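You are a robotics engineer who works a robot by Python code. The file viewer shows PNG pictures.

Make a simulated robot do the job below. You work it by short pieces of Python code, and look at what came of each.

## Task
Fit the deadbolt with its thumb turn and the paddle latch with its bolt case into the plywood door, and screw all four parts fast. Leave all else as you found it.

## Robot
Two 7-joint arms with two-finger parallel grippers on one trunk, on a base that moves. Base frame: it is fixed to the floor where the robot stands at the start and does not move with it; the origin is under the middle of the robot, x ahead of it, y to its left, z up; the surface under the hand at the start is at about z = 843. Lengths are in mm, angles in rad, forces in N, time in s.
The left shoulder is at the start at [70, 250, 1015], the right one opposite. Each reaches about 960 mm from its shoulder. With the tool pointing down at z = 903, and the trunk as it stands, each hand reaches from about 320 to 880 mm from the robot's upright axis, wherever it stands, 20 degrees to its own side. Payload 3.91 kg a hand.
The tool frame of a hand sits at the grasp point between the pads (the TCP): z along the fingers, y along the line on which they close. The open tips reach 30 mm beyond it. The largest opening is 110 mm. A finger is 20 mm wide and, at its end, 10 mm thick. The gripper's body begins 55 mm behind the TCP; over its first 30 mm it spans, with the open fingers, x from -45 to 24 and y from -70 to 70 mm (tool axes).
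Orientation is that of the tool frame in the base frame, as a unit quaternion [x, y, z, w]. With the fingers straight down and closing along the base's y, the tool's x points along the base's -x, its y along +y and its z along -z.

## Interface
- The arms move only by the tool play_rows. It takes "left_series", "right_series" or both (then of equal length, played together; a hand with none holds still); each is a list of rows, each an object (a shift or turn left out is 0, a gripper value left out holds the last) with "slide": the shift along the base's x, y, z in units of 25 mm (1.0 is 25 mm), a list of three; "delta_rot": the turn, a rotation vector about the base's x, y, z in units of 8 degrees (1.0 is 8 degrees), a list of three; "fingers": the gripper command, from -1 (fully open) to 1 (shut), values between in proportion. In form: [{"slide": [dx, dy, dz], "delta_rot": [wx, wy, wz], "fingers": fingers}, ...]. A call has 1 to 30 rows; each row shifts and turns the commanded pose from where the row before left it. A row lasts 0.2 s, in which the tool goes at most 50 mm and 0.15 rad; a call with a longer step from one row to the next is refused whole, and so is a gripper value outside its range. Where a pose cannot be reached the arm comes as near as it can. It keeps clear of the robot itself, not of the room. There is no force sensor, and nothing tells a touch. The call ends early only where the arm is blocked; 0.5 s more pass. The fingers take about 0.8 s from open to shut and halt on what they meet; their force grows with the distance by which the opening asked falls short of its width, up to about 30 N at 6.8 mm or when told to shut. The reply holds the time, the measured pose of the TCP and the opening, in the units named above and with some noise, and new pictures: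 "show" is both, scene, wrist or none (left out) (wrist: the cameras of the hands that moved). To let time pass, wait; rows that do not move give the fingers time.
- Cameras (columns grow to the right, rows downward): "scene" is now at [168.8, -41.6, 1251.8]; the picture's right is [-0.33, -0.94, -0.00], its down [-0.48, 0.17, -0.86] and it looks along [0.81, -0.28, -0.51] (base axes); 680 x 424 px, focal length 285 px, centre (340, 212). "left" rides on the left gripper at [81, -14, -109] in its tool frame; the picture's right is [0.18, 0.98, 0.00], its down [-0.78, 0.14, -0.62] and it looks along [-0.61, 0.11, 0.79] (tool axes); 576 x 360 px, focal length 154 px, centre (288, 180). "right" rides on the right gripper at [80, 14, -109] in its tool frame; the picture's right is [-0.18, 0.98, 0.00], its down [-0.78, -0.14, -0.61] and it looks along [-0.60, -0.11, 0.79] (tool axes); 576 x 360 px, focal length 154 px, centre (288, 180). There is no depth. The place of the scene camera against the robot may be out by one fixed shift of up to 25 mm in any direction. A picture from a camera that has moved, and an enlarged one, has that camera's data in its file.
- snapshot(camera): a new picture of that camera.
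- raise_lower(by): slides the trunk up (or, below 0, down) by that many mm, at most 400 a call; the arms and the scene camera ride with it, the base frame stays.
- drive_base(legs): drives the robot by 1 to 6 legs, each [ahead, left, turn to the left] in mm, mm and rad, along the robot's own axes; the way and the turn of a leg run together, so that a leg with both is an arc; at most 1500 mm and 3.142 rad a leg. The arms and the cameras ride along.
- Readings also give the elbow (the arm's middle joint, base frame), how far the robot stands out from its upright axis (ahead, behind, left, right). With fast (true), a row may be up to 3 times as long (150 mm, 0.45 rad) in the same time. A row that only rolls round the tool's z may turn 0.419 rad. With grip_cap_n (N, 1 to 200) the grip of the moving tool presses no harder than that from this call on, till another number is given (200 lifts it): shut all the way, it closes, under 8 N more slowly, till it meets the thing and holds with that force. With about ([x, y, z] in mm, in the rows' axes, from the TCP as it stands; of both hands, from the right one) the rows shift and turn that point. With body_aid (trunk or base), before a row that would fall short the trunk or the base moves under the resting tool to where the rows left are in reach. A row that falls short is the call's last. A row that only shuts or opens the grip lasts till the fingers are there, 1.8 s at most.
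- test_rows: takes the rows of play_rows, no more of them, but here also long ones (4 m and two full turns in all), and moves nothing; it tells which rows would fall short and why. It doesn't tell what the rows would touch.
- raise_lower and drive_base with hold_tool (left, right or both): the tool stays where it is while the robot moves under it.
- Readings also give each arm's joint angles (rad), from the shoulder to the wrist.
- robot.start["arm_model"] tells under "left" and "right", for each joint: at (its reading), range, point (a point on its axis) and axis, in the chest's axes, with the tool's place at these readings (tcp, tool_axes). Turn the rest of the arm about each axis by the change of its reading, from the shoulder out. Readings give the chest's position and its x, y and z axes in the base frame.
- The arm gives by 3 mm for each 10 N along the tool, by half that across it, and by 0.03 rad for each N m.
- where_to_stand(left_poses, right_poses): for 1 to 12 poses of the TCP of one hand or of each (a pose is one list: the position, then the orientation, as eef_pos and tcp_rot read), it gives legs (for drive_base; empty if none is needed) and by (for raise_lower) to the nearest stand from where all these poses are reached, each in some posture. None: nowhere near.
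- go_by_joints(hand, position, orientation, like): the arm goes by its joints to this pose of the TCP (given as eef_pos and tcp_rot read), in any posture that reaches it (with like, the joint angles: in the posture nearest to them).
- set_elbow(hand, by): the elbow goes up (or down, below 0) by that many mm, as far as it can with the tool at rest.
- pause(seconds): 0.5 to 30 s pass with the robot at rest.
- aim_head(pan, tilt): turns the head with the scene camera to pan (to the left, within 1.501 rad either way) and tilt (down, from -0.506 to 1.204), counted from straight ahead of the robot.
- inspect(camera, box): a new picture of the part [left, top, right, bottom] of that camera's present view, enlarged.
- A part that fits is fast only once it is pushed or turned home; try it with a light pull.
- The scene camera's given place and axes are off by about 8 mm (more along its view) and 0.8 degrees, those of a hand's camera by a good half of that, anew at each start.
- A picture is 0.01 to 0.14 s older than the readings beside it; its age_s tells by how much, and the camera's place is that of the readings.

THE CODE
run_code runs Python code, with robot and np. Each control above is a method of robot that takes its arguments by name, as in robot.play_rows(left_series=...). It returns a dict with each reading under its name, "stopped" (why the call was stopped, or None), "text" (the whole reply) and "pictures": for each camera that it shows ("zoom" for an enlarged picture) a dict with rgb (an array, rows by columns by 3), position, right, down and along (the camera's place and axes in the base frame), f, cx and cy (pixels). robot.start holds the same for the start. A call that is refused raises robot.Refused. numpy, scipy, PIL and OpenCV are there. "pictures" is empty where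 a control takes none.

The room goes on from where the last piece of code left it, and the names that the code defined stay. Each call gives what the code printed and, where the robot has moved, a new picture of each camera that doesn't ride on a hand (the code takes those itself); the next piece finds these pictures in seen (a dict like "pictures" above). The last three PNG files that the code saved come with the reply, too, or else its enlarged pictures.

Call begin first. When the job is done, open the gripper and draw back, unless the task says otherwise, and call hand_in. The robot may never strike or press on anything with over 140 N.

Request:
begin()

```text
The code runs in /workdir/runs/start0.
t: 0.0
left_eef_pos: [689.9, 68.5, 1052.5]
left_tcp_rot: [-0.001, 1.0, 0.001, -0.001]
left_width: 110.1
left_joint angles: [1.738, 0.211, -1.19, 1.077, 1.518, -2.012, 0.887]
left_elbow: [457.6, 315.5, 1089.5]
right_eef_pos: [439.4, -440.5, 1080.3]
right_tcp_rot: [0.0, 1.0, 0.0, 0.0]
right_width: 110.1
right_joint angles: [2.396, 1.285, -1.815, 1.883, -1.168, 2.014, -2.48]
right_elbow: [162.9, -624.4, 1108.4]
trunk travel left (down, up): [-450.0, 490.0]
robot x, y, heading: [1.0, -1.3, 0.002]
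stands out: [747.0, 290.0, 400.0, 705.0]
chest position: [3.7, -1.0, 1015.2]
chest axes: [[1.0, 0.0, -0.0038], [0.0, 1.0, 0.0015], [0.0038, -0.0015, 1.0]]
head pan, tilt: [-0.335, 0.532]
at 0 s; pictures: scene
```

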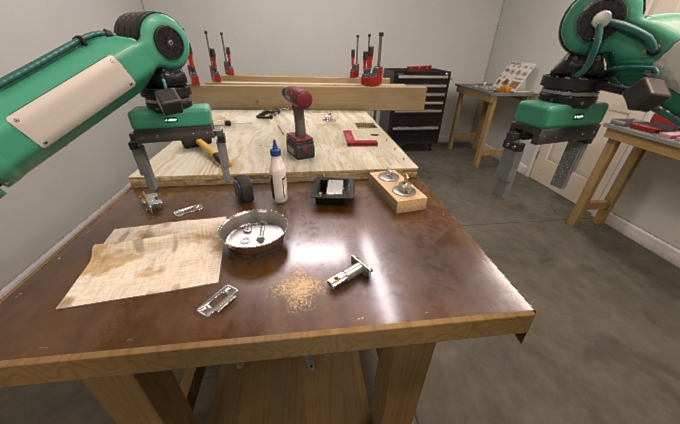

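```python
import json
from PIL import Image
s=robot.start
print(s.keys())
print(s['text'] if 'text' in s else '')
print(json.dumps(s['arm_model'],default=str))
for k,v in s['pictures'].items():
    print(k,{a:b for a,b in v.items() if a!='rgb'})
r=robot.inspect(camera='scene',box=[120,160,300,270])
Image.fromarray(r['pictures']['zoom']['rgb']).save('a.png')
r=robot.inspect(camera='scene',box=[260,130,440,240])
Image.fromarray(r['pictures']['zoom']['rgb']).save('b.png')
r=robot.inspect(camera='scene',box=[200,70,420,200])
Image.fromarray(r['pictures']['zoom']['rgb']).save('c.png')
print(r['text'])
print({a:b for a,b in r['pictures']['zoom'].items() if a!='rgb'},r['pictures']['zoom']['rgb'].shape)
```

```text
dict_keys(['stopped', 'text', 't', 'left_eef_pos', 'left_tcp_rot', 'left_width', 'left_joint angles', 'left_elbow', 'right_eef_pos', 'right_tcp_rot', 'right_width', 'right_joint angles', 'right_elbow', 'trunk travel left (down, up)', 'robot x, y, heading', 'stands out', 'chest position', 'chest axes', 'head pan, tilt', 'pictures', 'arm_model'])
t: 0.0
left_eef_pos: [689.9, 68.5, 1052.5]
left_tcp_rot: [-0.001, 1.0, 0.001, -0.001]
left_width: 110.1
left_joint angles: [1.738, 0.211, -1.19, 1.077, 1.518, -2.012, 0.887]
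left_elbow: [457.6, 315.5, 1089.5]
right_eef_pos: [439.4, -440.5, 1080.3]
right_tcp_rot: [0.0, 1.0, 0.0, 0.0]
right_width: 110.1
right_joint angles: [2.396, 1.285, -1.815, 1.883, -1.168, 2.014, -2.48]
right_elbow: [162.9, -624.4, 1108.4]
trunk travel left (down, up): [-450.0, 490.0]
robot x, y, heading: [1.0, -1.3, 0.002]
stands out: [747.0, 290.0, 400.0, 705.0]
chest position: [3.7, -1.0, 1015.2]
chest axes: [[1.0, 0.0, -0.0038], [0.0, 1.0, 0.0015], [0.0038, -0.0015, 1.0]]
head pan, tilt: [-0.335, 0.532]
{"left": {"at": [1.73817, 0.21171, -1.18944, 1.07757, 1.51844, -2.01254, 0.88645], "range": [[-1.15192, 2.96706], [-0.40143, 2.56563], [-2.56563, 2.56563], [0.03491, 2.51327], [-2.86234, 2.86234], [-2.00713, 2.00713], [-3.00197, 3.00197]], "point": [[66.2, 175.9, 0.3], [66.2, 251.5, 0.2], [181.8, 276.8, 20.2], [454.1, 317.5, 74.7], [537.3, 247.0, 125.0], [680.6, 71.1, 233.8], [680.9, 71.1, 178.8]], "axis": [[0.0, -1.0, 0.0015], [-0.1703, 0.0015, 0.9854], [-0.9634, -0.2103, -0.1662], [0.2351, -0.3652, -0.9007], [-0.5696, 0.6991, -0.4322], [-0.7742, -0.633, -0.0036], [-0.0061, 0.0017, 1.0]], "slides": [false, false, false, false, false, false, false], "tcp": [681.8, 70.8, 43.8], "tool_axes": [[-1.0, -0.0011, -0.0061], [-0.0011, 1.0, -0.0017], [0.0061, -0.0017, -1.0]]}, "right": {"at": [2.39564, 1.28456, -1.81549, 1.88338, -1.1671, 2.01376, -2.47959], "range": [[-1.15192, 2.96706], [-0.40143, 2.56563], [-2.56563, 2.56563], [0.03491, 2.51327], [-2.86234, 2.86234], [-2.00713, 2.00713], [-3.00197, 3.00197]], "point": [[66.2, -172.9, 0.8], [66.2, -248.5, 1.0], [89.1, -363.6, 26.1], [158.6, -626.6, 95.2], [251.3, -577.3, 153.6], [429.9, -437.3, 262.3], [430.2, -437.4, 207.3]], "axis": [[0.0, -1.0, 0.0015], [0.737, -0.001, -0.6759], [0.1908, -0.959, 0.2095], [-0.558, 0.0697, 0.8269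], [0.7098, 0.5563, 0.4321], [-0.6146, 0.7888, -0.006], [0.0067, -0.0024, -1.0]], "slides": [false, false, false, false, false, false, false], "tcp": [431.1, -437.8, 72.3], "tool_axes": [[-1.0, 0.0001, -0.0067], [0.0001, 1.0, -0.0024], [0.0067, -0.0024, -1.0]]}}
scene {'position': array([ 168.8,  -41.6, 1251.8]), 'right': array([-3.286e-01, -9.445e-01, -2.000e-04]), 'down': array([-0.4832,  0.1683, -0.8592]), 'along': array([ 0.8115, -0.2823, -0.5116]), 'f': 285.3, 'cx': 340.0, 'cy': 212.0, 'age_s': 0.023}
right {'position': array([ 360.2, -426.1, 1190.8]), 'right': array([1.772e-01, 9.842e-01, 2.000e-04]), 'down': array([ 0.7765, -0.1399,  0.6144]), 'along': array([ 0.6047, -0.1087, -0.789 ]), 'f': 153.7, 'cx': 288.0, 'cy': 180.0, 'age_s': 0.016}
left {'position': array([ 610.1,   54.2, 1161.7]), 'right': array([-0.1795,  0.9838,  0.0022]), 'down': array([0.7755, 0.1401, 0.6155]), 'along': array([ 0.6053,  0.1122, -0.7881]), 'f': 153.7, 'cx': 288.0, 'cy': 180.0, 'age_s': 0.018}
3.09 times; it has an f, cx and cy of its own
{'position': array([ 168.8,  -41.6, 1251.8]), 'right': array([-3.286e-01, -9.445e-01, -2.000e-04]), 'down': array([-0.4832,  0.1683, -0.8592]), 'along': array([ 0.8115, -0.2823, -0.5116]), 'f': 881.7, 'cx': 432.7, 'cy': 450.0, 'age_s': 0.023} (424, 680, 3)
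at 0 s; pictures: a.png, b.png, c.png
```

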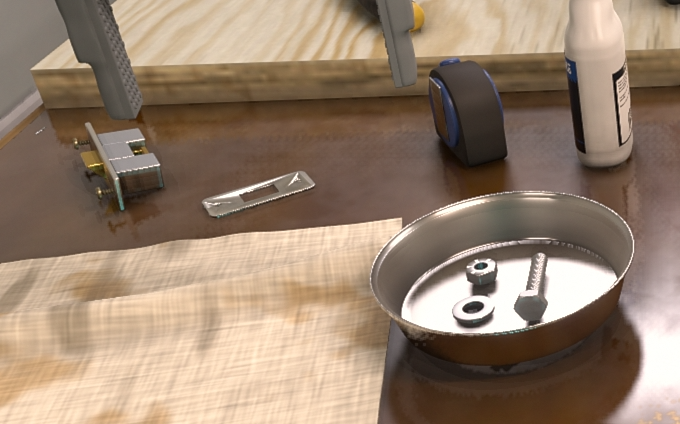

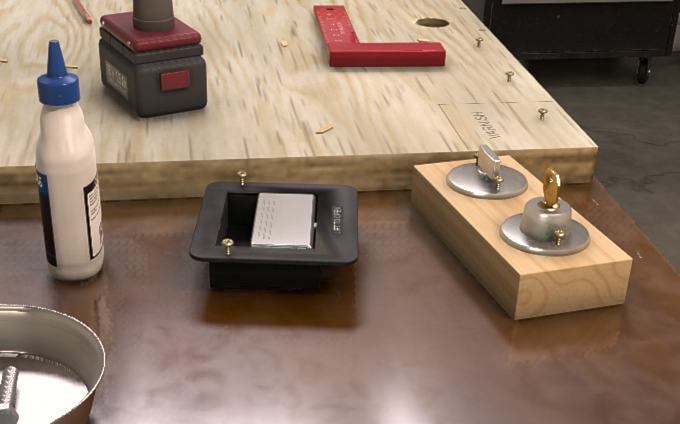

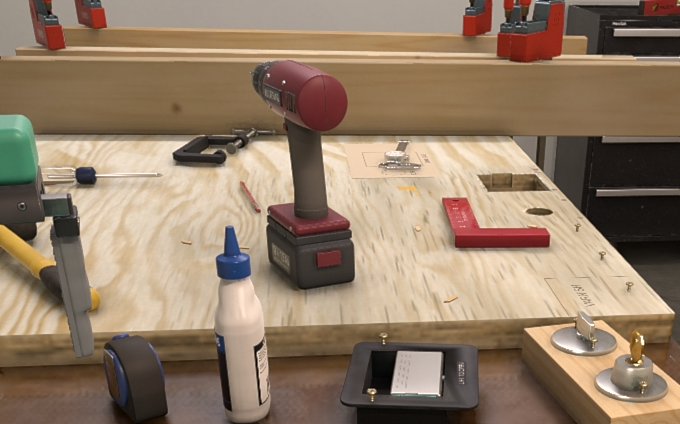

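```python
import numpy as np, cv2
from scipy.spatial.transform import Rotation as Rot
def save(p,n): Image.fromarray(p['rgb']).save(n)
def zoom(cam,box,n=None):
    r=robot.inspect(camera=cam,box=[int(b) for b in box]); p=r['pictures']['zoom']
    if n: save(p,n)
    return p
def snap(cam,n=None):
    r=robot.snapshot(camera=cam); p=r['pictures'][cam]
    if n: save(p,n)
    return p
def ray(p,u,v):
    d=p['along']+p['right']*(u-p['cx'])/p['f']+p['down']*(v-p['cy'])/p['f']
    return np.array(p['position'],float),d/np.linalg.norm(d)
def onz(p,u,v,z):
    o,d=ray(p,u,v); return o+d*(z-o[2])/d[2]
def proj(p,X):
    q=np.array(X,float)-p['position']
    return np.array([p['cx']+p['f']*(q@p['right'])/(q@p['along']),p['cy']+p['f']*(q@p['down'])/(q@p['along'])])
def tri(obs):
    A=np.zeros((3,3));b=np.zeros(3);rs=[]
    for p,u,v in obs:
        o,d=ray(p,u,v);M=np.eye(3)-np.outer(d,d);A+=M;b+=M@o;rs.append((o,M))
    X=np.linalg.solve(A,b)
    return X,[round(float(np.linalg.norm(M@(X-o))),2) for o,M in rs]
np.set_printoptions(precision=2,suppress=True)
a=zoom('scene',[300,240,400,305],'a.png')
b=zoom('scene',[300,90,413,160],'b.png')
c=zoom('scene',[160,260,273,330],'c.png')
```

```text
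at 0 s; pictures: a.png, b.png, c.png
```

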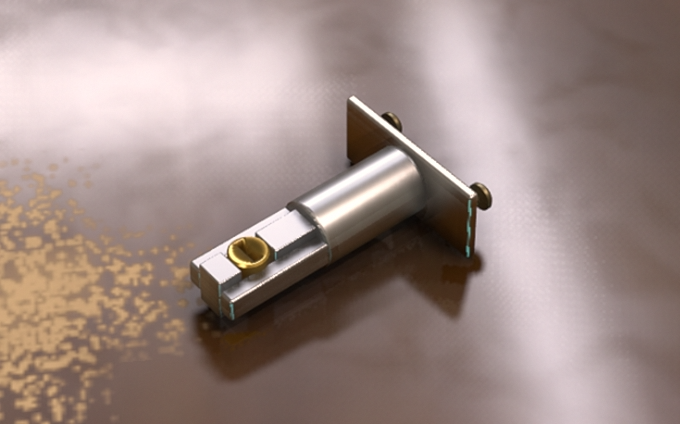

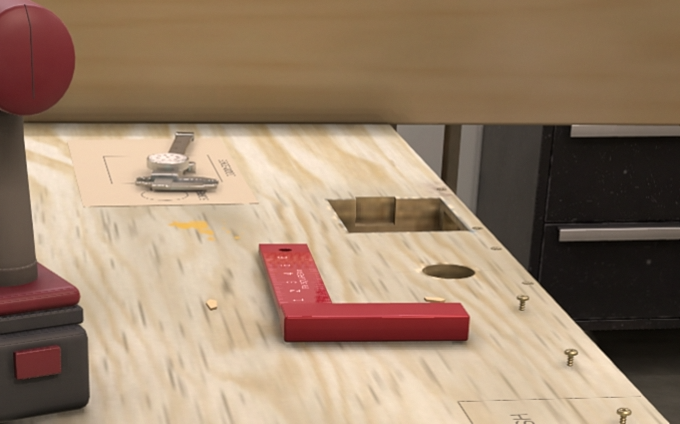

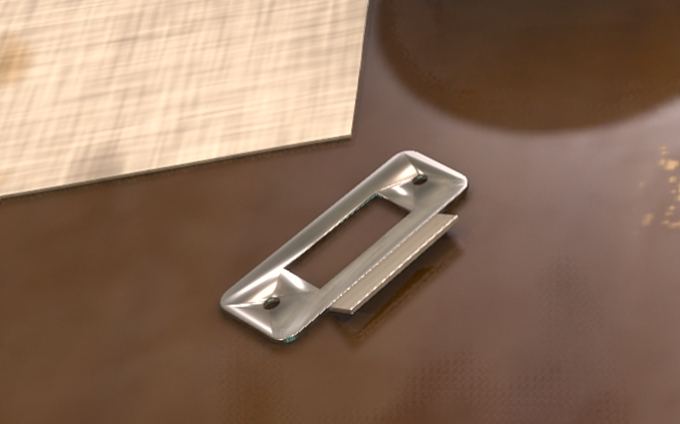

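```python
l=snap('left','a.png'); r_=snap('right','b.png')
c=zoom('scene',[125,175,185,215],'c.png')
S=robot.start['pictures']['scene']
for n,(u,v,z) in dict(deadbolt=(349,275,855),case=(151,202,855),paddle=(333,188,870),turn=(389,176,885),key=(404,190,885),benchFR=(535,311,843),doorFR=(419,170,885),doorFL=(130,179,885),hole=(374,135,885),rect=(366,125,885),drill=(300,155,885),benchFL=(0,360,843)).items():
    print(n,onz(S,u,v,z))
```

```text
deadbolt [ 561.7  -197.15  855.  ]
case [1031.16  236.61  855.  ]
paddle [ 916.39 -279.1   870.  ]
turn [ 911.13 -465.29  885.  ]
key [ 807.09 -459.26  885.  ]
benchFR [ 380.41 -480.47  843.  ]
doorFR [ 922.69 -583.09  885.  ]
doorFL [1156.2   308.62  885.  ]
hole [1352.53 -618.92  885.  ]
rect [1533.8  -658.34  885.  ]
drill [1198.38 -239.62  885.  ]
benchFL [575.62 355.89 843.  ]
at 0 s; pictures: a.png, b.png, c.png
```

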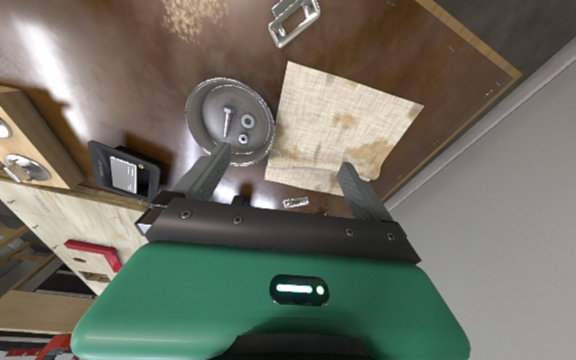

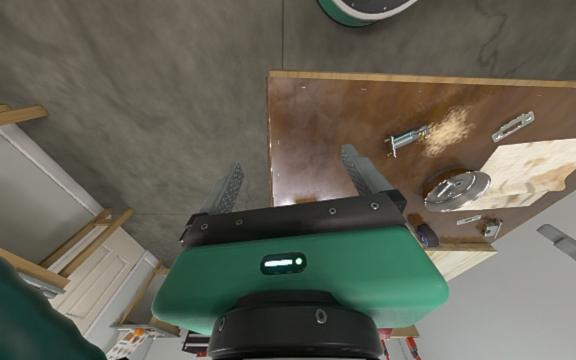

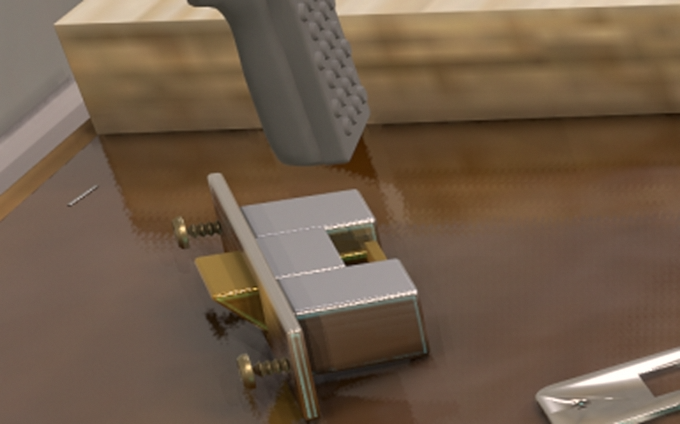

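```python
r=robot.raise_lower(by=300); print(r['text'])
r=robot.aim_head(pan=-0.35,tilt=0.6); A=r['pictures']['scene']; save(A,'a.png')
r=robot.aim_head(pan=-1.1,tilt=0.7); B=r['pictures']['scene']; save(B,'b.png')
r=robot.aim_head(pan=0.4,tilt=0.7); C=r['pictures']['scene']; save(C,'c.png')
r=robot.aim_head(pan=-0.35,tilt=0.6)
```

```text
t: 4.2
left_eef_pos: [690.5, 66.7, 1352.6]
left_tcp_rot: [-0.001, 1.0, 0.002, -0.002]
left_width: 110.1
left_joint angles: [1.742, 0.211, -1.19, 1.079, 1.524, -2.016, 0.888]
left_elbow: [459.3, 314.1, 1383.7]
right_eef_pos: [439.7, -442.6, 1380.9]
right_tcp_rot: [0.0, 1.0, 0.001, -0.001]
right_width: 110.1
right_joint angles: [2.398, 1.285, -1.813, 1.881, -1.162, 2.018, -2.478]
right_elbow: [163.3, -628.5, 1404.8]
trunk travel left (down, up): [-750.0, 190.0]
robot x, y, heading: [1.0, -1.3, 0.002]
stands out: [748.0, 290.0, 399.0, 705.0]
chest position: [5.1, -2.5, 1312.7]
chest axes: [[1.0, 0.0, -0.0041], [0.0, 1.0, 0.0017], [0.0041, -0.0017, 1.0]]
head pan, tilt: [-0.335, 0.532]
at 10 s; pictures: scene, a.png, b.png, c.png
```

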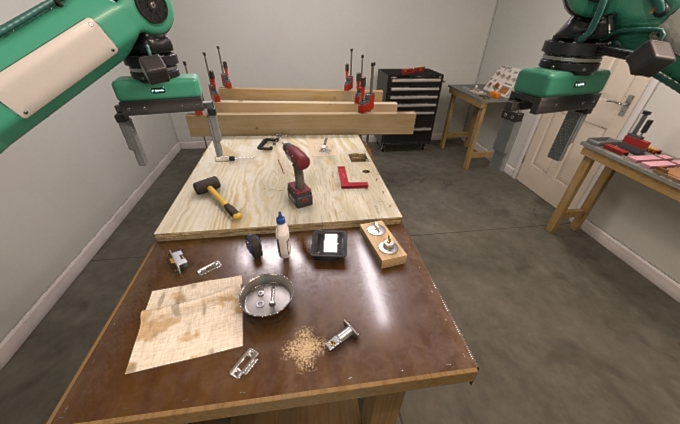

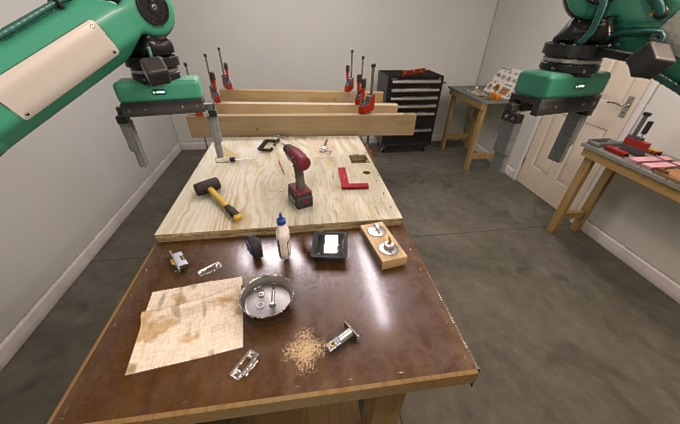

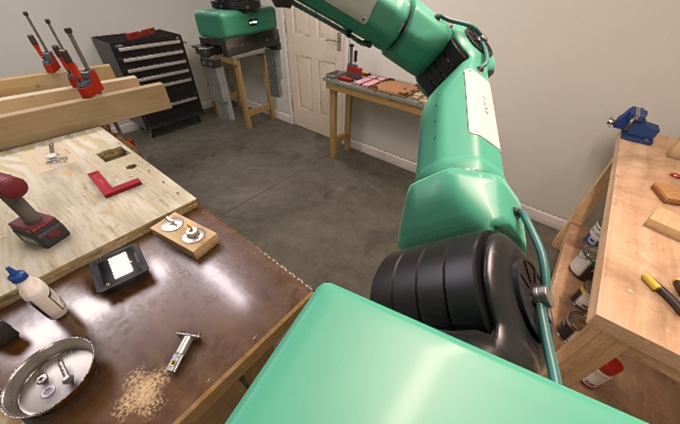

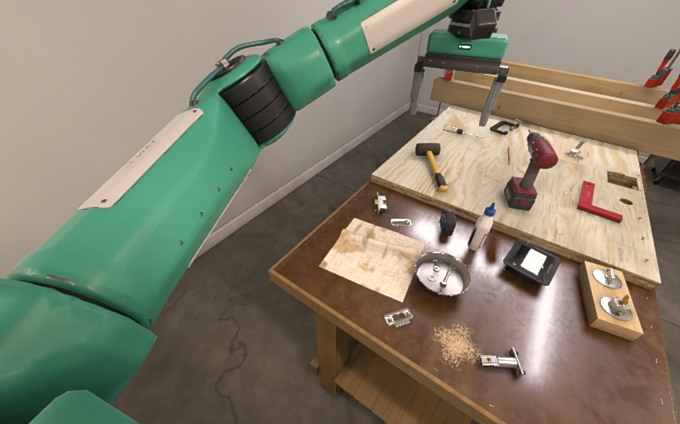

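```python
for n,(u,v,z) in dict(benchFR=(478,372,843),benchFL=(50,421,843),doorFR=(403,220,885),doorFL=(154,236,885),hole=(366,172,885),rect=(358,158,885),drill=(300,203,885),doorR2=(361,137,885),beamR=(416,135,900),sd=(235,159,890),case=(179,261,855),dead=(342,337,855),
   tableleg=(548,230,0),chest=(430,150,0),wallR=(680,300,0),wallR2=(520,183,0)).items():
    print(n,onz(A,u,v,z))
for n,(u,v,z) in dict(leg=(333,157,0),wall=(560,228,0),bench2=(617,137,850),bench2b=(590,330,850)).items():
    print(n,onz(B,u,v,z))
print(tri([(S,419,170),(A,403,220)]),tri([(S,374,135),(A,366,172)]),tri([(S,535,311),(A,478,372)]),tri([(S,130,179),(A,154,236)]))
a=zoom('scene',[200,125,320,200],'a.png')
b=zoom('scene',[300,130,420,230],'b.png')
c=zoom('scene',[300,215,420,290],'c.png')
```

```text
benchFR [ 377.06 -468.91  843.  ]
benchFL [603.81 443.96 843.  ]
doorFR [ 927.67 -581.73  885.  ]
doorFL [1150.31  315.34  885.  ]
hole [1356.61 -617.61  885.  ]
rect [1530.92 -647.34  885.  ]
drill [1185.55 -232.81  885.  ]
doorR2 [1834.1  -797.48  885.  ]
beamR [ 1707.15 -1132.68   900.  ]
sd [1740.97    0.75  890.  ]
case [1016.02  230.19  855.  ]
dead [ 565.17 -193.41  855.  ]
tableleg [ 1389.79 -2422.06     0.  ]
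chest [ 3276.28 -2511.75     0.  ]
wallR [  545.62 -2562.78     0.  ]
wallR2 [ 2120.88 -2898.71     0.  ]
leg [ 1397.13 -2484.31     0.  ]
wall [ -694.06 -2318.21     0.  ]
bench2 [ -572.26 -2045.71   850.  ]
bench2b [-289.53 -695.86  850.  ]
(array([ 929.6 , -585.57,  882.26]), [2.02, 2.02]) (array([1359.29, -620.56,  883.14]), [1.49, 1.49]) (array([ 369.19, -455.06,  866.32]), [0.92, 0.92]) (array([1146.81,  309.68,  888.11]), [4.13, 4.13])
at 10 s; pictures: a.png, b.png, c.png
```

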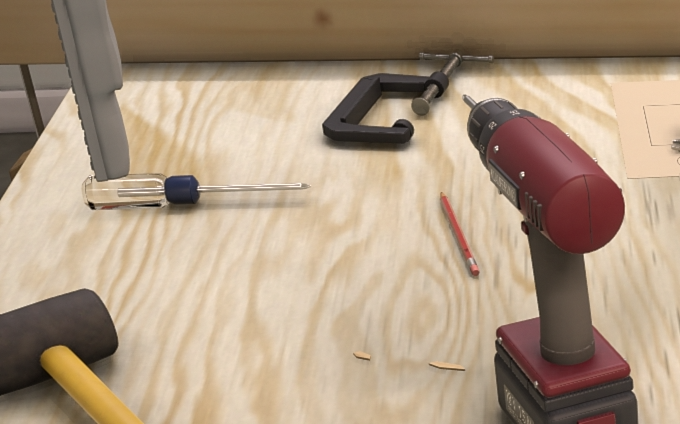

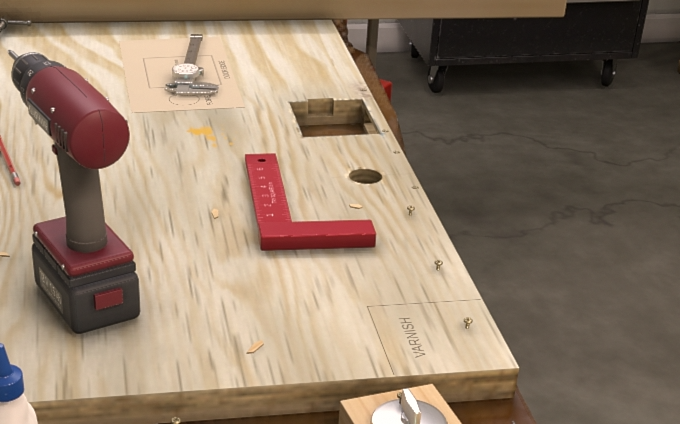

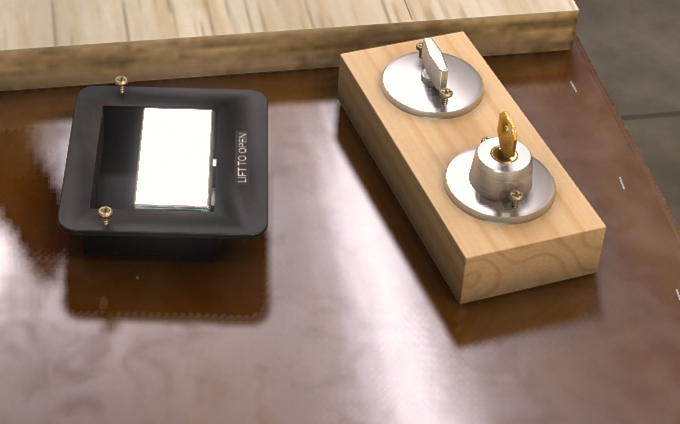

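```python
r=robot.aim_head(pan=-1.5,tilt=0.9); D=r['pictures']['scene']; save(D,'a.png'); print({a:b for a,b in D.items() if a!='rgb'})
E=snap('right','b.png')
r=robot.aim_head(pan=-1.5,tilt=0.4); F=r['pictures']['scene']; save(F,'c.png')
```

```text
{'position': array([  62.8,  -99.7, 1509.3]), 'right': array([-1.  , -0.07,  0.  ]), 'down': array([-0.06,  0.78, -0.62]), 'along': array([ 0.04, -0.62, -0.78]), 'f': 285.3, 'cx': 340.0, 'cy': 212.0, 'age_s': 0.041}
at 13 s; pictures: scene, a.png, b.png, c.png
```

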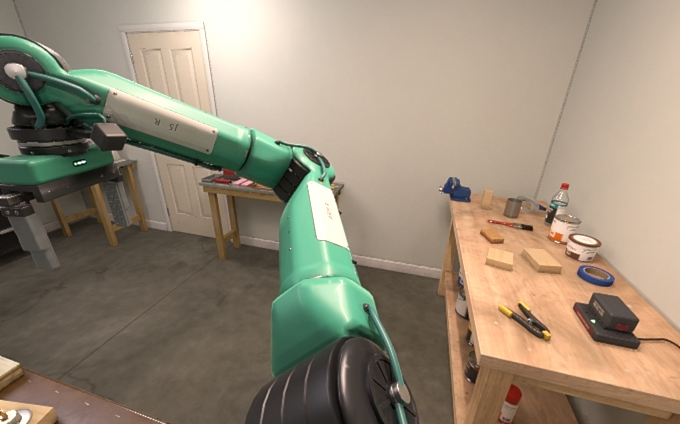

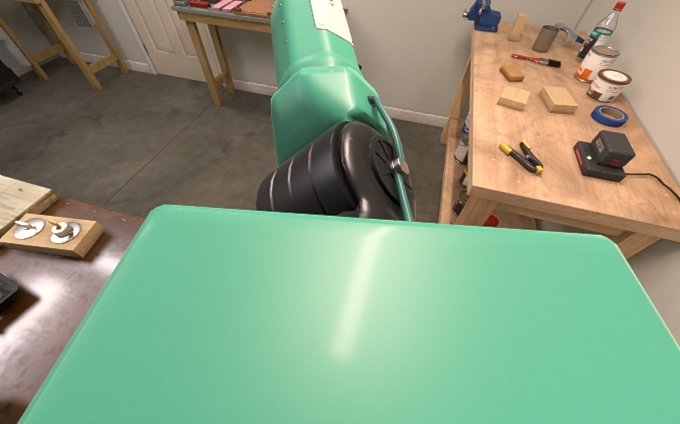

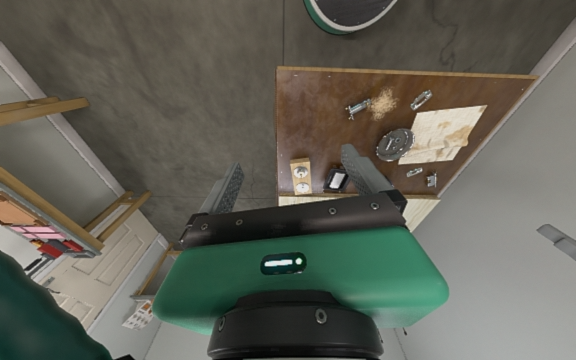

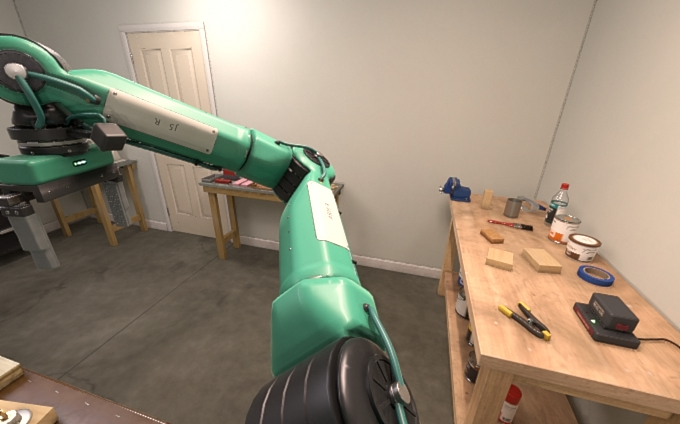

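```python
for z in (800,850,900,950):
    print(z,onz(F,480,358,z),onz(F,450,203,z),onz(D,469,187,z),onz(D,680,226,z))
print(onz(F,440,294,0),onz(D,440,145,0))
print(tri([(F,480,358),(B,590,328)]))
print(onz(E,277,67,843),onz(E,539,76,843),onz(E,279,195,843))
for u,v in [(306,10),(320,28),(345,33),(370,22),(396,3)]: print(onz(E,u,v,100),onz(E,u,v,200))
print(tri([(E,277,67),(A,478,368)]))
a=zoom('scene',[400,150,680,424],'a.png')
```

```text
800 [-327.33 -797.79  800.  ] [ -611.13 -2158.42   800.  ] [-331.01 -802.11  800.  ] [-944.15 -683.92  800.  ]
850 [-301.72 -754.03  850.  ] [ -566.99 -2025.85   850.  ] [-303.25 -752.6   850.  ] [-873.16 -642.74  850.  ]
900 [-276.11 -710.27  900.  ] [ -522.86 -1893.28   900.  ] [-275.49 -703.08  900.  ] [-802.18 -601.55  900.  ]
950 [-250.5  -666.51  950.  ] [ -478.72 -1760.7    950.  ] [-247.73 -653.57  950.  ] [-731.2  -560.37  950.  ]
[ -637.94 -2114.13     0.  ] [ -634.19 -2063.5      0.  ]
(array([-302.92, -738.48,  838.17]), [19.56, 19.56])
[ 369.28 -465.39  843.  ] [556.72 432.49 843.  ] [ 952.4  -585.15  843.  ]
[ 136.45 -271.46  100.  ] [ 152.45 -282.63  200.  ]
[ 231.68 -190.61  100.  ] [ 240.83 -207.6   200.  ]
[284.47 -29.99 100.  ] [289.82 -58.53 200.  ]
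[260.5  124.52 100.  ] [267.57  84.87 200.  ]
[203.98 267.73 100.  ] [215.13 217.78 200.  ]
(array([ 372.73, -461.82,  868.62]), [4.37, 4.37])
at 13 s; pictures: a.png
```

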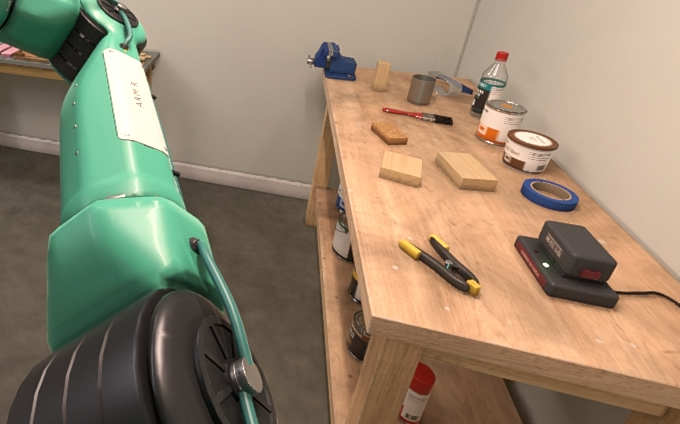

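```python
TH=-0.240
U=np.array([np.cos(TH),np.sin(TH),0]);V=np.array([-np.sin(TH),np.cos(TH),0]);Z=np.array([0,0,1.])
O=np.array([928,-583,0.])
def W(u,v,z): return O+U*u+V*v+Z*z
def Bf(X): X=np.array(X,float); X=np.append(X,0) if len(X)==2 else X; d=X-O; return np.array([d@U,d@V,X[2]])
for u,v in [(230,247),(400,118)]: print('wall',Bf(onz(C,u,v,0)))
for u,v in [(0,375),(180,150)]: print('wallA',Bf(onz(A,u,v,0)))
print('robot',Bf([0,0,0]),'case',Bf([1020,232,855]),'b2',Bf([-280,-715,0]),'FR',Bf([372,-465,0]),'sd',Bf([1741,0,0]),'hole',Bf([1357,-618,0]))
R={}
def upd(r):
    global R
    for k,v in r.items():
        if k not in('pictures','text'): R[k]=v
    if r.get('stopped'): print('STOPPED:',r['stopped'])
    return r
def pos(h): return np.array(R[h+'_eef_pos'],float)
def rot(h): return Rot.from_quat(R[h+'_tcp_rot'])
def base(): return np.array(R['robot x, y, heading'],float)
def rows_between(p0,r0,p1,r1,step=30,astep=0.12,fingers=None,nmin=1):
    dp=np.array(p1,float)-p0; dr=(r1*r0.inv()).as_rotvec()
    n=int(max(nmin,np.ceil(np.linalg.norm(dp)/step),np.ceil(np.linalg.norm(dr)/astep)))
    row={'slide':[float(x) for x in dp/n/25],'delta_rot':[float(x) for x in dr/n/np.radians(8)]}
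    if fingers is not None: row['fingers']=float(fingers)
    return [dict(row) for _ in range(n)]
def play(h,rows,**kw):
    for i in range(0,len(rows),30):
        r=upd(robot.play_rows(**{h+'_series':rows[i:i+30]},**kw))
        if r['stopped']: break
    return r
def move(h,p=None,r=None,step=30,astep=0.12,fingers=None,verbose=True,**kw):
    p=pos(h) if p is None else np.array(p,float); r=rot(h) if r is None else r
    res=play(h,rows_between(pos(h),rot(h),p,r,step,astep,fingers),**kw)
    e=pos(h)-p; a=np.degrees((rot(h)*r.inv()).as_rotvec())
    if verbose: print(h,'at',Bf(pos(h)),'err',e,'deg',a,'w',R[h+'_width'],'t',R['t'])
    return res
def test(h,p,r):
    t=robot.test_rows(**{h+'_series':rows_between(pos(h),rot(h),p,r,150,0.4)}); print(t['text']); return t
def grip(h,width=None,val=None,**kw):
    f=val if val is not None else 1-2*width/110
    r=upd(robot.play_rows(**{h+'_series':[{'fingers':float(f)}]},**kw)); print(h,'width',R[h+'_width']); return r
def ori(z,x):
    z=np.array(z,float);z/=np.linalg.norm(z);x=np.array(x,float);x=x-z*(x@z);x/=np.linalg.norm(x)
    return Rot.from_matrix(np.column_stack([x,np.cross(z,x),z]))
def Q(r): return [float(x) for x in r.as_quat()]
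def L(p): return [float(x) for x in p]
def drive_to(u,v,head,**kw):
    b=base(); d=W(u,v,0)[:2]-b[:2]; c,s=np.cos(b[2]),np.sin(b[2])
    turn=(head+TH-b[2]+np.pi)%(2*np.pi)-np.pi
    legs=[]
    if np.linalg.norm(d)>3: legs.append([float(c*d[0]+s*d[1]),float(-s*d[0]+c*d[1]),0.])
    if abs(turn)>0.005: legs.append([0.,0.,float(turn)])
    r=upd(robot.drive_base(legs=legs,**kw)); b=base(); print('base',Bf(b[:2]),b[2]-TH); return r
r=upd(robot.aim_head(pan=0,tilt=0.7))
print(R)
w=robot.where_to_stand(left_poses=[L([1020,232,875])+Q(ori(-Z,-U)),L([1020,232,1000])+Q(ori(-Z,-U))]); print(w['text'])
```

```text
wall [-241.57 1909.25    0.  ]
wall [2600.88 2020.36    0.  ]
wallA [  64.8  2023.22    0.  ]
wallA [3121.53 2149.68    0.  ]
robot [-1039.98   345.7      0.  ] case [-104.36  813.51  855.  ] b2 [-1142.    -415.36     0.  ] FR [-568.11  -17.54    0.  ] sd [651.12 759.54   0.  ] hole [425.02  67.98   0.  ]
{'stopped': None, 't': 15.4, 'left_eef_pos': [690.2, 68.0, 1354.0], 'left_tcp_rot': [-0.001, 1.0, 0.001, -0.001], 'left_width': 110.1, 'left_joint angles': [1.744, 0.211, -1.19, 1.077, 1.524, -2.016, 0.887], 'left_elbow': [457.5, 315.7, 1387.0], 'right_eef_pos': [438.3, -442.4, 1381.7], 'right_tcp_rot': [0.0, 1.0, 0.001, -0.001], 'right_width': 110.1, 'right_joint angles': [2.398, 1.283, -1.812, 1.881, -1.162, 2.019, -2.478], 'right_elbow': [161.3, -628.0, 1406.3], 'trunk travel left (down, up)': [-750.0, 190.0], 'robot x, y, heading': [1.0, -1.3, 0.002], 'stands out': [748.0, 290.0, 399.0, 705.0], 'chest position': [4.8, -2.3, 1312.8], 'chest axes': [[1.0, 0.0, -0.0038], [0.0, 1.0, 0.0015], [0.0038, -0.0015, 1.0]], 'head pan, tilt': [-0.002, 0.698]}
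legs: [[225.0, 225.0, 0.0], [0.0, 0.0, -1.047]]
by: 0.0
at 15 s; pictures: scene
```

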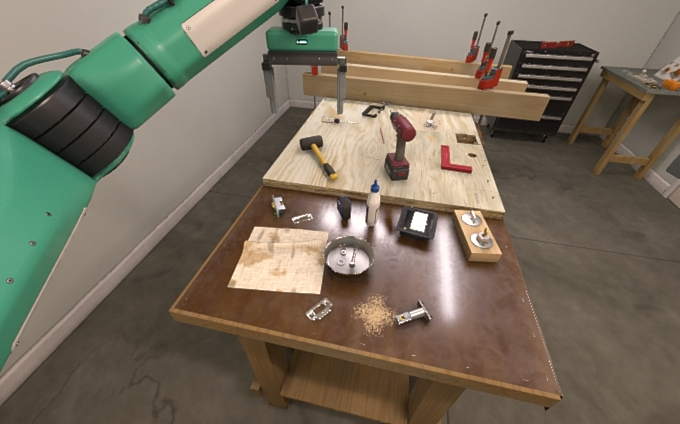

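```python
r=upd(robot.aim_head(pan=1.4,tilt=0.6)); save(r['pictures']['scene'],'a.png')
r=drive_to(-1040,346,0.0)
r=upd(robot.aim_head(pan=1.0,tilt=0.8)); save(r['pictures']['scene'],'b.png')
snap('left','c.png')
```

```text
base [-1043.02   348.46     0.  ] 0.0010000000000000009
at 20 s; pictures: scene, a.png, b.png, c.png
```

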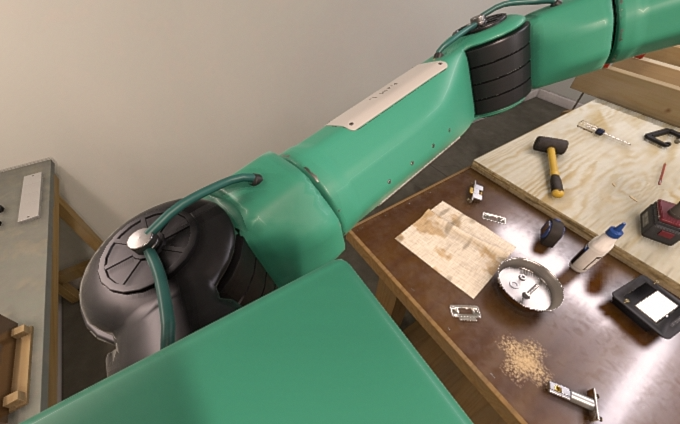

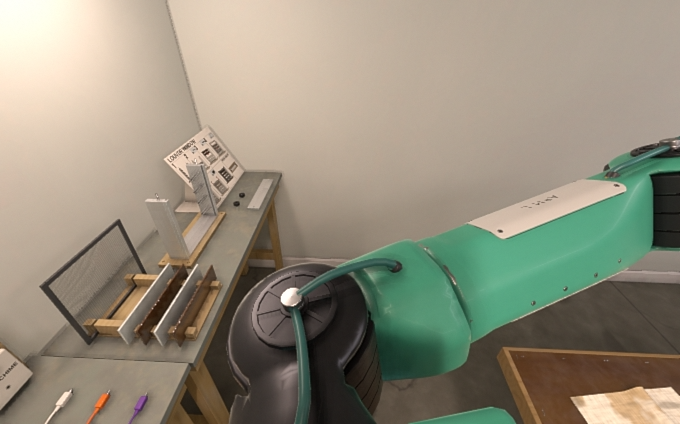

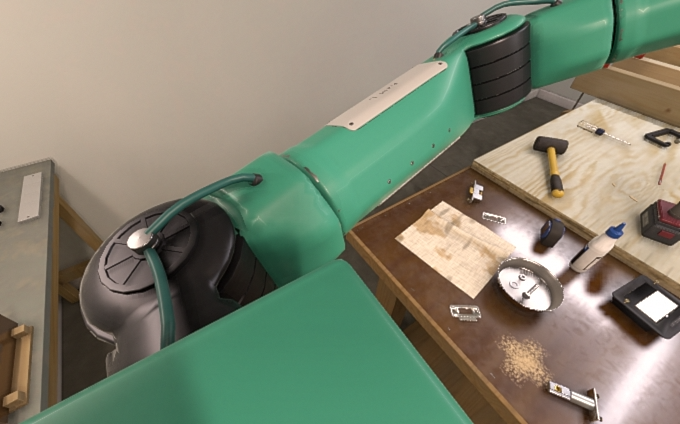

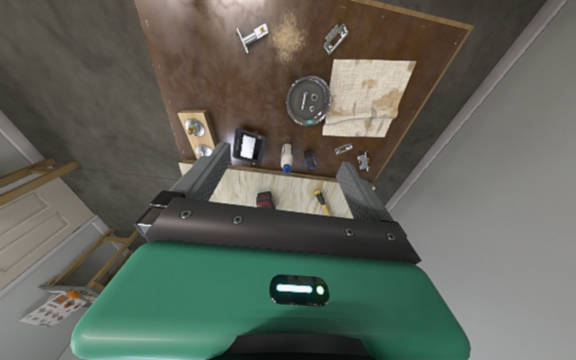

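```python
G=r['pictures']['scene']
r=upd(robot.aim_head(pan=1.5,tilt=0.7)); H=r['pictures']['scene']; save(H,'a.png')
for z in (750,800,850,900): print(z,Bf(onz(G,52,159,z)),Bf(onz(G,48,400,z)))
print(Bf(onz(G,345,232,843)))
```

```text
750 [-1460.91  2070.02   750.  ] [-1416.77   919.46   750.  ]
800 [-1426.23  1963.6    800.  ] [-1384.96   887.82   800.  ]
850 [-1391.56  1857.19   850.  ] [-1353.15   856.18   850.  ]
900 [-1356.88  1750.78   900.  ] [-1321.34   824.54   900.  ]
[-609.53  905.75  843.  ]
at 21 s; pictures: scene, a.png
```

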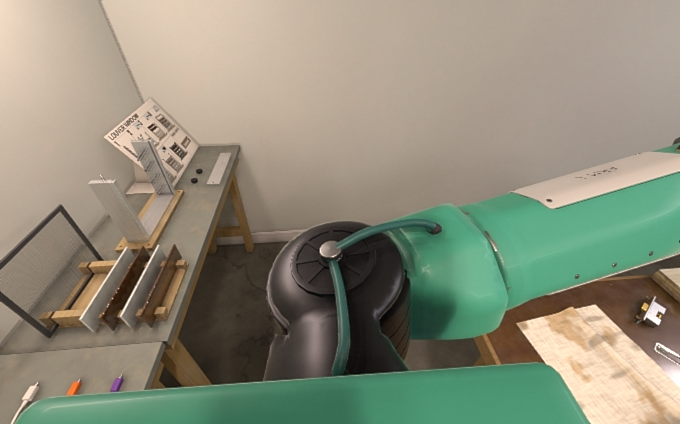

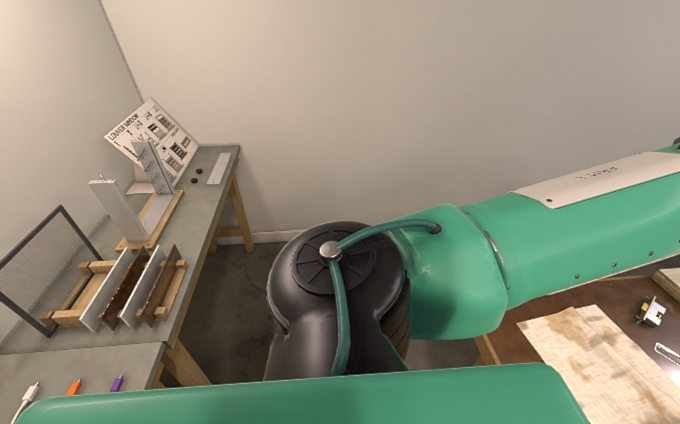

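```python
r=drive_to(-985,450,0.0)
r=drive_to(-985,1330,0.0)
r=upd(robot.aim_head(pan=0,tilt=0.7)); save(r['pictures']['scene'],'a.png'); G=r['pictures']['scene']
snap('left','b.png');snap('right','c.png')
```

```text
base [-983.84  446.95    0.  ] 0.0040000000000000036
base [-976.34 1314.5     0.  ] -0.016000000000000014
at 29 s; pictures: scene, a.png, b.png, c.png
```

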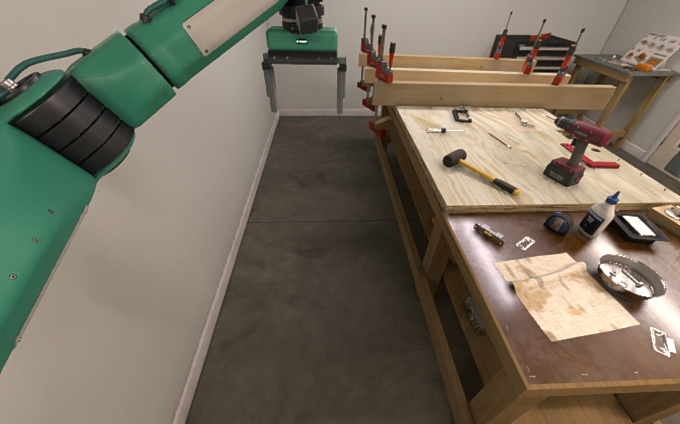

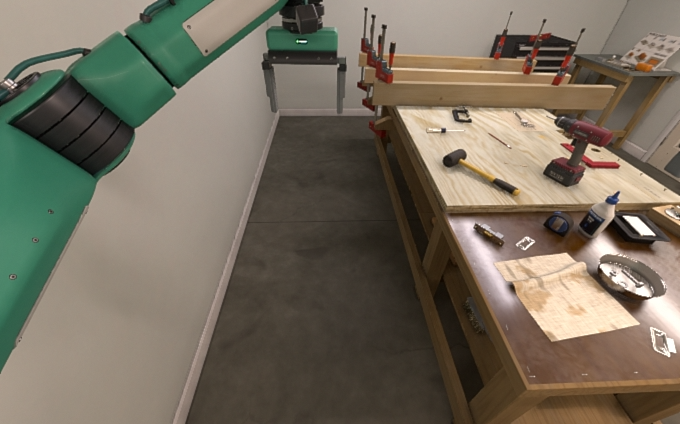

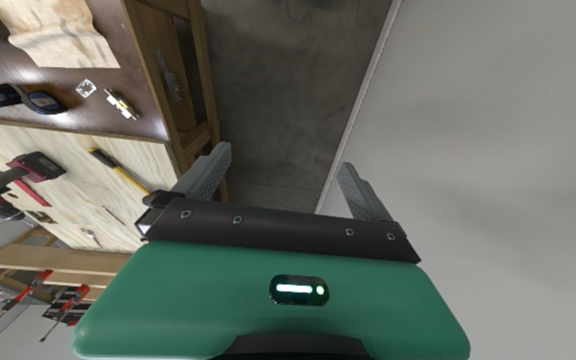

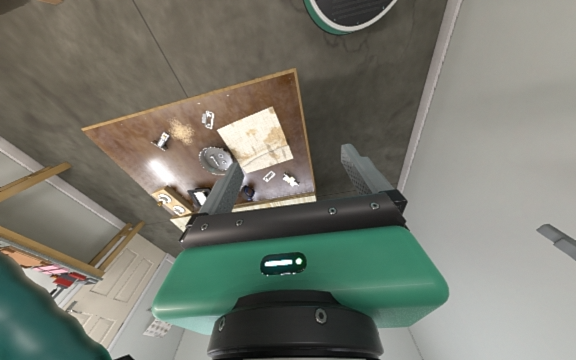

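```python
print(Bf(onz(G,181,424,0)),Bf(onz(G,279,117,0)),Bf(onz(G,527,388,843)),Bf(onz(G,444,207,885)),Bf(onz(G,394,107,885)))
r=drive_to(120,1340,0.0)
r=drive_to(120,1340,-np.pi/2)
r=upd(robot.aim_head(pan=0,tilt=0.8)); G=r['pictures']['scene']
snap('left','b.png');snap('right','c.png'); print(r['text'])
```

```text
[-438.5 2010.9    0. ] [3023.64 2084.42    0.  ] [-589.6   905.91  843.  ] [-24.66 928.16 885.  ] [951.69 949.45 885.  ]
base [  98.08 1344.66    0.  ] 0.011999999999999983
base [ 124.48 1340.72    0.  ] -1.598
t: 43.1
left_eef_pos: [1252.1, 6.7, 1352.8]
left_tcp_rot: [0.794, 0.608, 0.0, 0.0]
left_width: 110.1
left_joint angles: [1.744, 0.213, -1.19, 1.077, 1.522, -2.016, 0.887]
left_elbow: [1551.2, 165.4, 1385.5]
right_eef_pos: [827.3, 381.6, 1382.1]
right_tcp_rot: [0.793, 0.609, 0.001, 0.0]
right_width: 110.1
right_joint angles: [2.398, 1.283, -1.812, 1.881, -1.162, 2.018, -2.477]
right_elbow: [718.0, 696.4, 1407.1]
trunk travel left (down, up): [-748.0, 192.0]
robot x, y, heading: [1367.7, 689.7, -1.836]
stands out: [748.0, 290.0, 400.0, 705.0]
chest position: [1363.3, 687.2, 1312.9]
chest axes: [[-0.2595, -0.9657, -0.0038], [0.9657, -0.2595, 0.0015], [-0.0025, -0.0033, 1.0]]
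head pan, tilt: [0.0, 0.799]
at 43 s; pictures: scene, b.png, c.png
```

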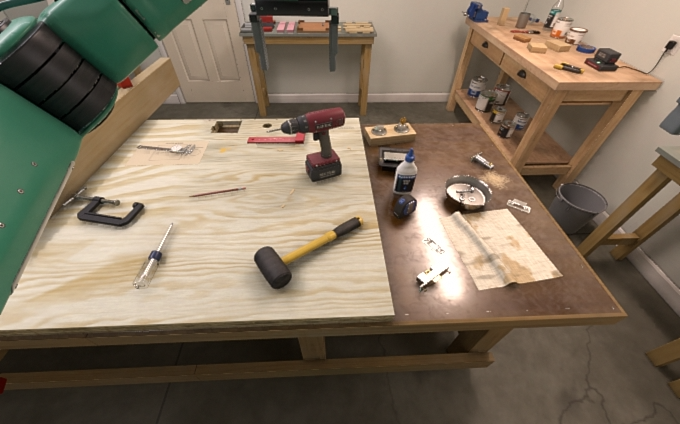

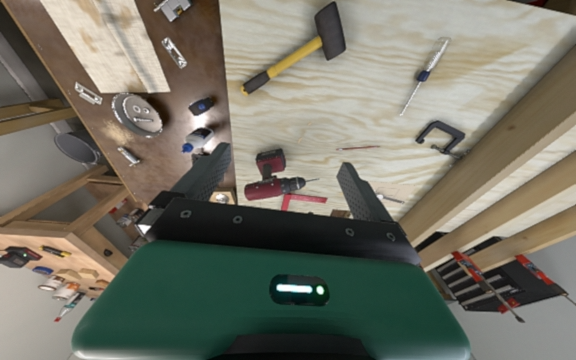

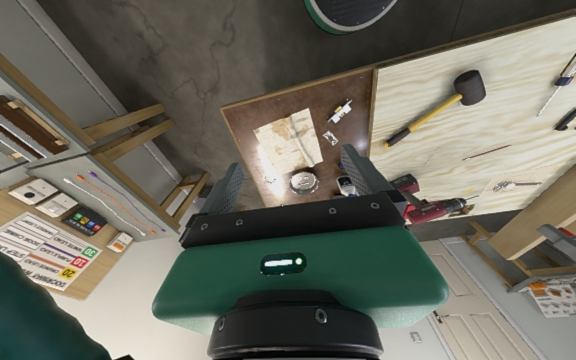

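```python
a=zoom('scene',[90,215,215,295],'a.png')
b=zoom('scene',[255,100,385,185],'b.png')
c=zoom('scene',[385,235,485,297],'c.png')
print(Bf(onz(G,140,287,895)),Bf(onz(G,171,224,895)),Bf(onz(G,431,274,855)))
```

```text
[595.68 819.89 895.  ] [599.8 615.5 895. ] [-134.21  776.09  855.  ]
at 43 s; pictures: a.png, b.png, c.png
```

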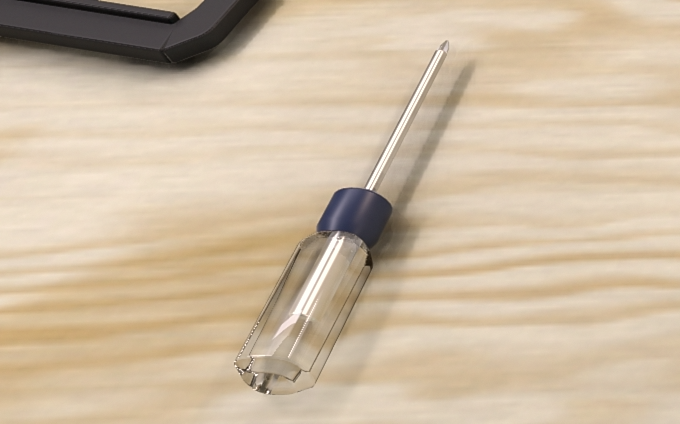

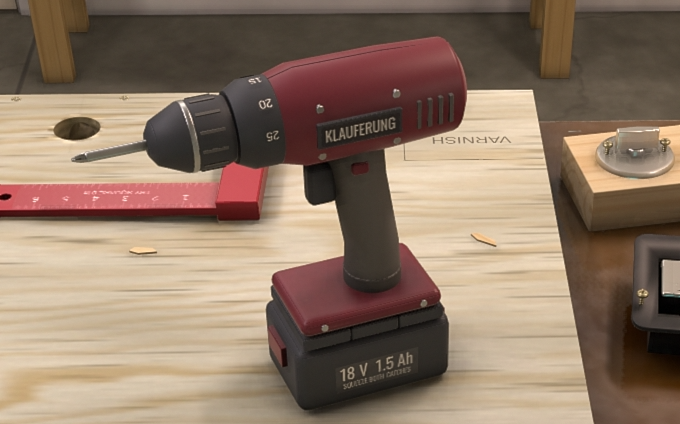

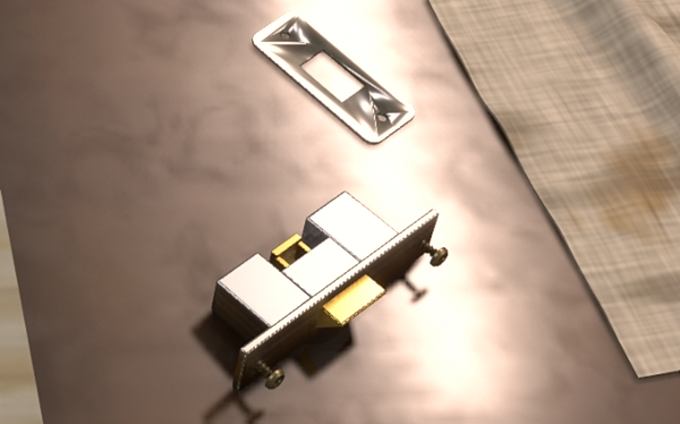

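```python
P=[];
for i in range(8):
    r=robot.snapshot(camera='left'); p=r['pictures']['left']; P.append(np.r_[p['position'],p['along']*1000,p['right']*1000])
print(r.keys(), r['text']); print(np.std(P,axis=0))
P=[]
for i in range(6):
    r=upd(robot.pause(seconds=0.5)); P.append(np.r_[pos('left'),np.array(R['left_tcp_rot'])*1000])
print(np.array(P))
r=upd(robot.raise_lower(by=-130))
move('left',W(400,720,1060),ori(-Z,V))
snap('left','a.png'); print(R['left_joint angles'],Bf(R['left_elbow']))
```

```text
dict_keys(['stopped', 'text', 'taken', 'pictures']) taken
[0. 0. 0. 0. 0. 0. 0. 0. 0.]
[[1252.1    6.7 1352.8  794.   608.     0.     0. ]
 [1252.1    6.7 1352.8  794.   608.     0.     0. ]
 [1252.1    6.7 1352.8  794.   608.     0.     0. ]
 [1252.1    6.7 1352.8  794.   608.     0.     0. ]
 [1252.1    6.7 1352.8  794.   608.     0.     0. ]
 [1252.1    6.7 1352.8  794.   608.     0.     0. ]]
left at [ 402.73  720.69 1060.7 ] err [2.82 0.02 0.7 ] deg [ 0.21 -0.27  0.1 ] w 110.1 t 51.4
[1.634, 0.871, -1.485, 1.667, 1.625, -1.705, 0.826] [ 656.87  988.47 1203.6 ]
at 51 s; pictures: scene, a.png
```

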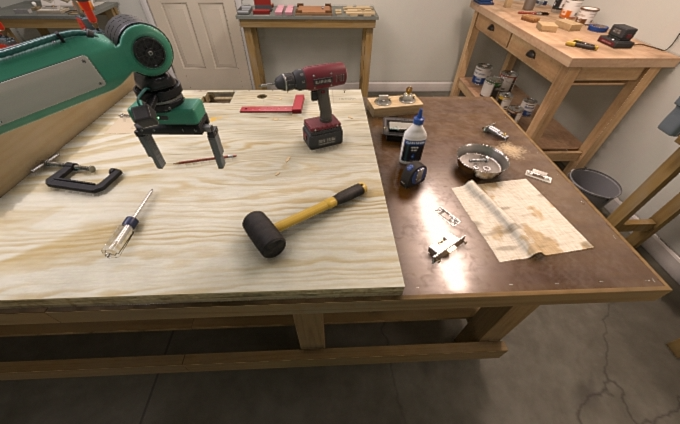

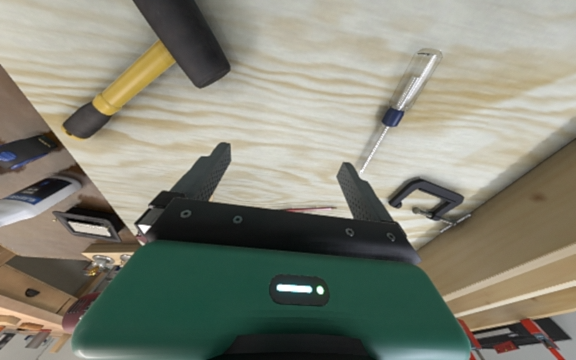

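```python
def yawx(deg): return Rot.from_rotvec(Z*np.radians(deg)).apply(V)
def tilt(r,dx=0,dy=0): return r*Rot.from_rotvec(np.radians([dx,dy,0]))
CAL={'left':[],'right':[]}
def calview(h,p,r):
    move(h,p,r,step=40,astep=0.14)
    upd(robot.pause(seconds=0.5))
    z=zoom(h,[128,0,448,200]); CAL[h].append((z,pos(h),rot(h),list(R[h+'_joint angles'])))
views=[((420,720,1030),0,0,0),((420,720,960),0,0,0),((440,700,1000),50,0,0),((440,700,990),100,0,0),((420,700,1000),50,0,20),((420,720,1000),0,20,0),((420,720,1000),0,-20,10),((420,720,1000),-45,0,0),((420,720,1000),-90,0,0),((420,700,1000),-45,0,-15)]
for (u,v,z),yw,dx,dy in views:
    p=W(u,v,z); rr=tilt(ori(-Z,yawx(yw)),dx,dy)
    t=robot.test_rows(left_series=rows_between(pos('left'),rot('left'),p,rr,150,0.4))
    print(t['text'][:150])
    if 'short' in t['text'] and 'none' not in t['text'].lower(): 
        print(t.keys()); break
    calview('left',p,rr)
print(t)
```

```text
every row is in reach
left at [ 420.55  719.39 1028.5 ] err [ 0.39 -0.73 -1.5 ] deg [0.11 0.23 0.19] w 110.1 t 52.1
every row is in reach
left at [421.53 719.62 959.7 ] err [ 1.39 -0.73 -0.3 ] deg [-0.43 -0.19 -0.38] w 110.1 t 54.0
every row is in reach
left at [ 436.79  701.43 1000.5 ] err [-2.78  2.15  0.5 ] deg [0.31 0.36 0.26] w 110.1 t 56.4
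every row is in reach
left at [438.98 699.19 989.4 ] err [-1.18 -0.55 -0.6 ] deg [ 0.22 -0.24  0.2 ] w 110.1 t 58.6
every row is in reach
left at [420.97 700.85 999.5 ] err [ 1.15  0.6  -0.5 ] deg [-0.27 -0.01  0.34] w 110.1 t 61.0
every row is in reach
left at [420.27 720.96 999.7 ] err [ 0.49  0.87 -0.3 ] deg [-0.02 -0.07  0.14] w 110.1 t 63.3
every row is in reach
left at [ 420.1   719.99 1000.3 ] err [ 0.09 -0.03  0.3 ] deg [-0.17  0.04 -0.11] w 110.1 t 66.0
every row is in reach
left at [ 420.87  720.18 1000.4 ] err [ 0.89 -0.03  0.4 ] deg [ 0.36 -0.02 -0.04] w 110.1 t 68.8
every row is in reach
left at [ 418.91  720.22 1000.4 ] err [-1.01  0.47  0.4 ] deg [-0.11  0.01 -0.14] w 110.1 t 71.0
every row is in reach
left at [421.23 699.37 998.1 ] err [ 1.05 -0.9  -1.9 ] deg [-0.08  0.03  0.25] w 110.1 t 73.1
{'stopped': None, 'text': 'every row is in reach', 'every row is in reach': '', 'pictures': {}}
at 74 s; pictures: scene, 099_zoom.png, 103_zoom.png, 107_zoom.png
```

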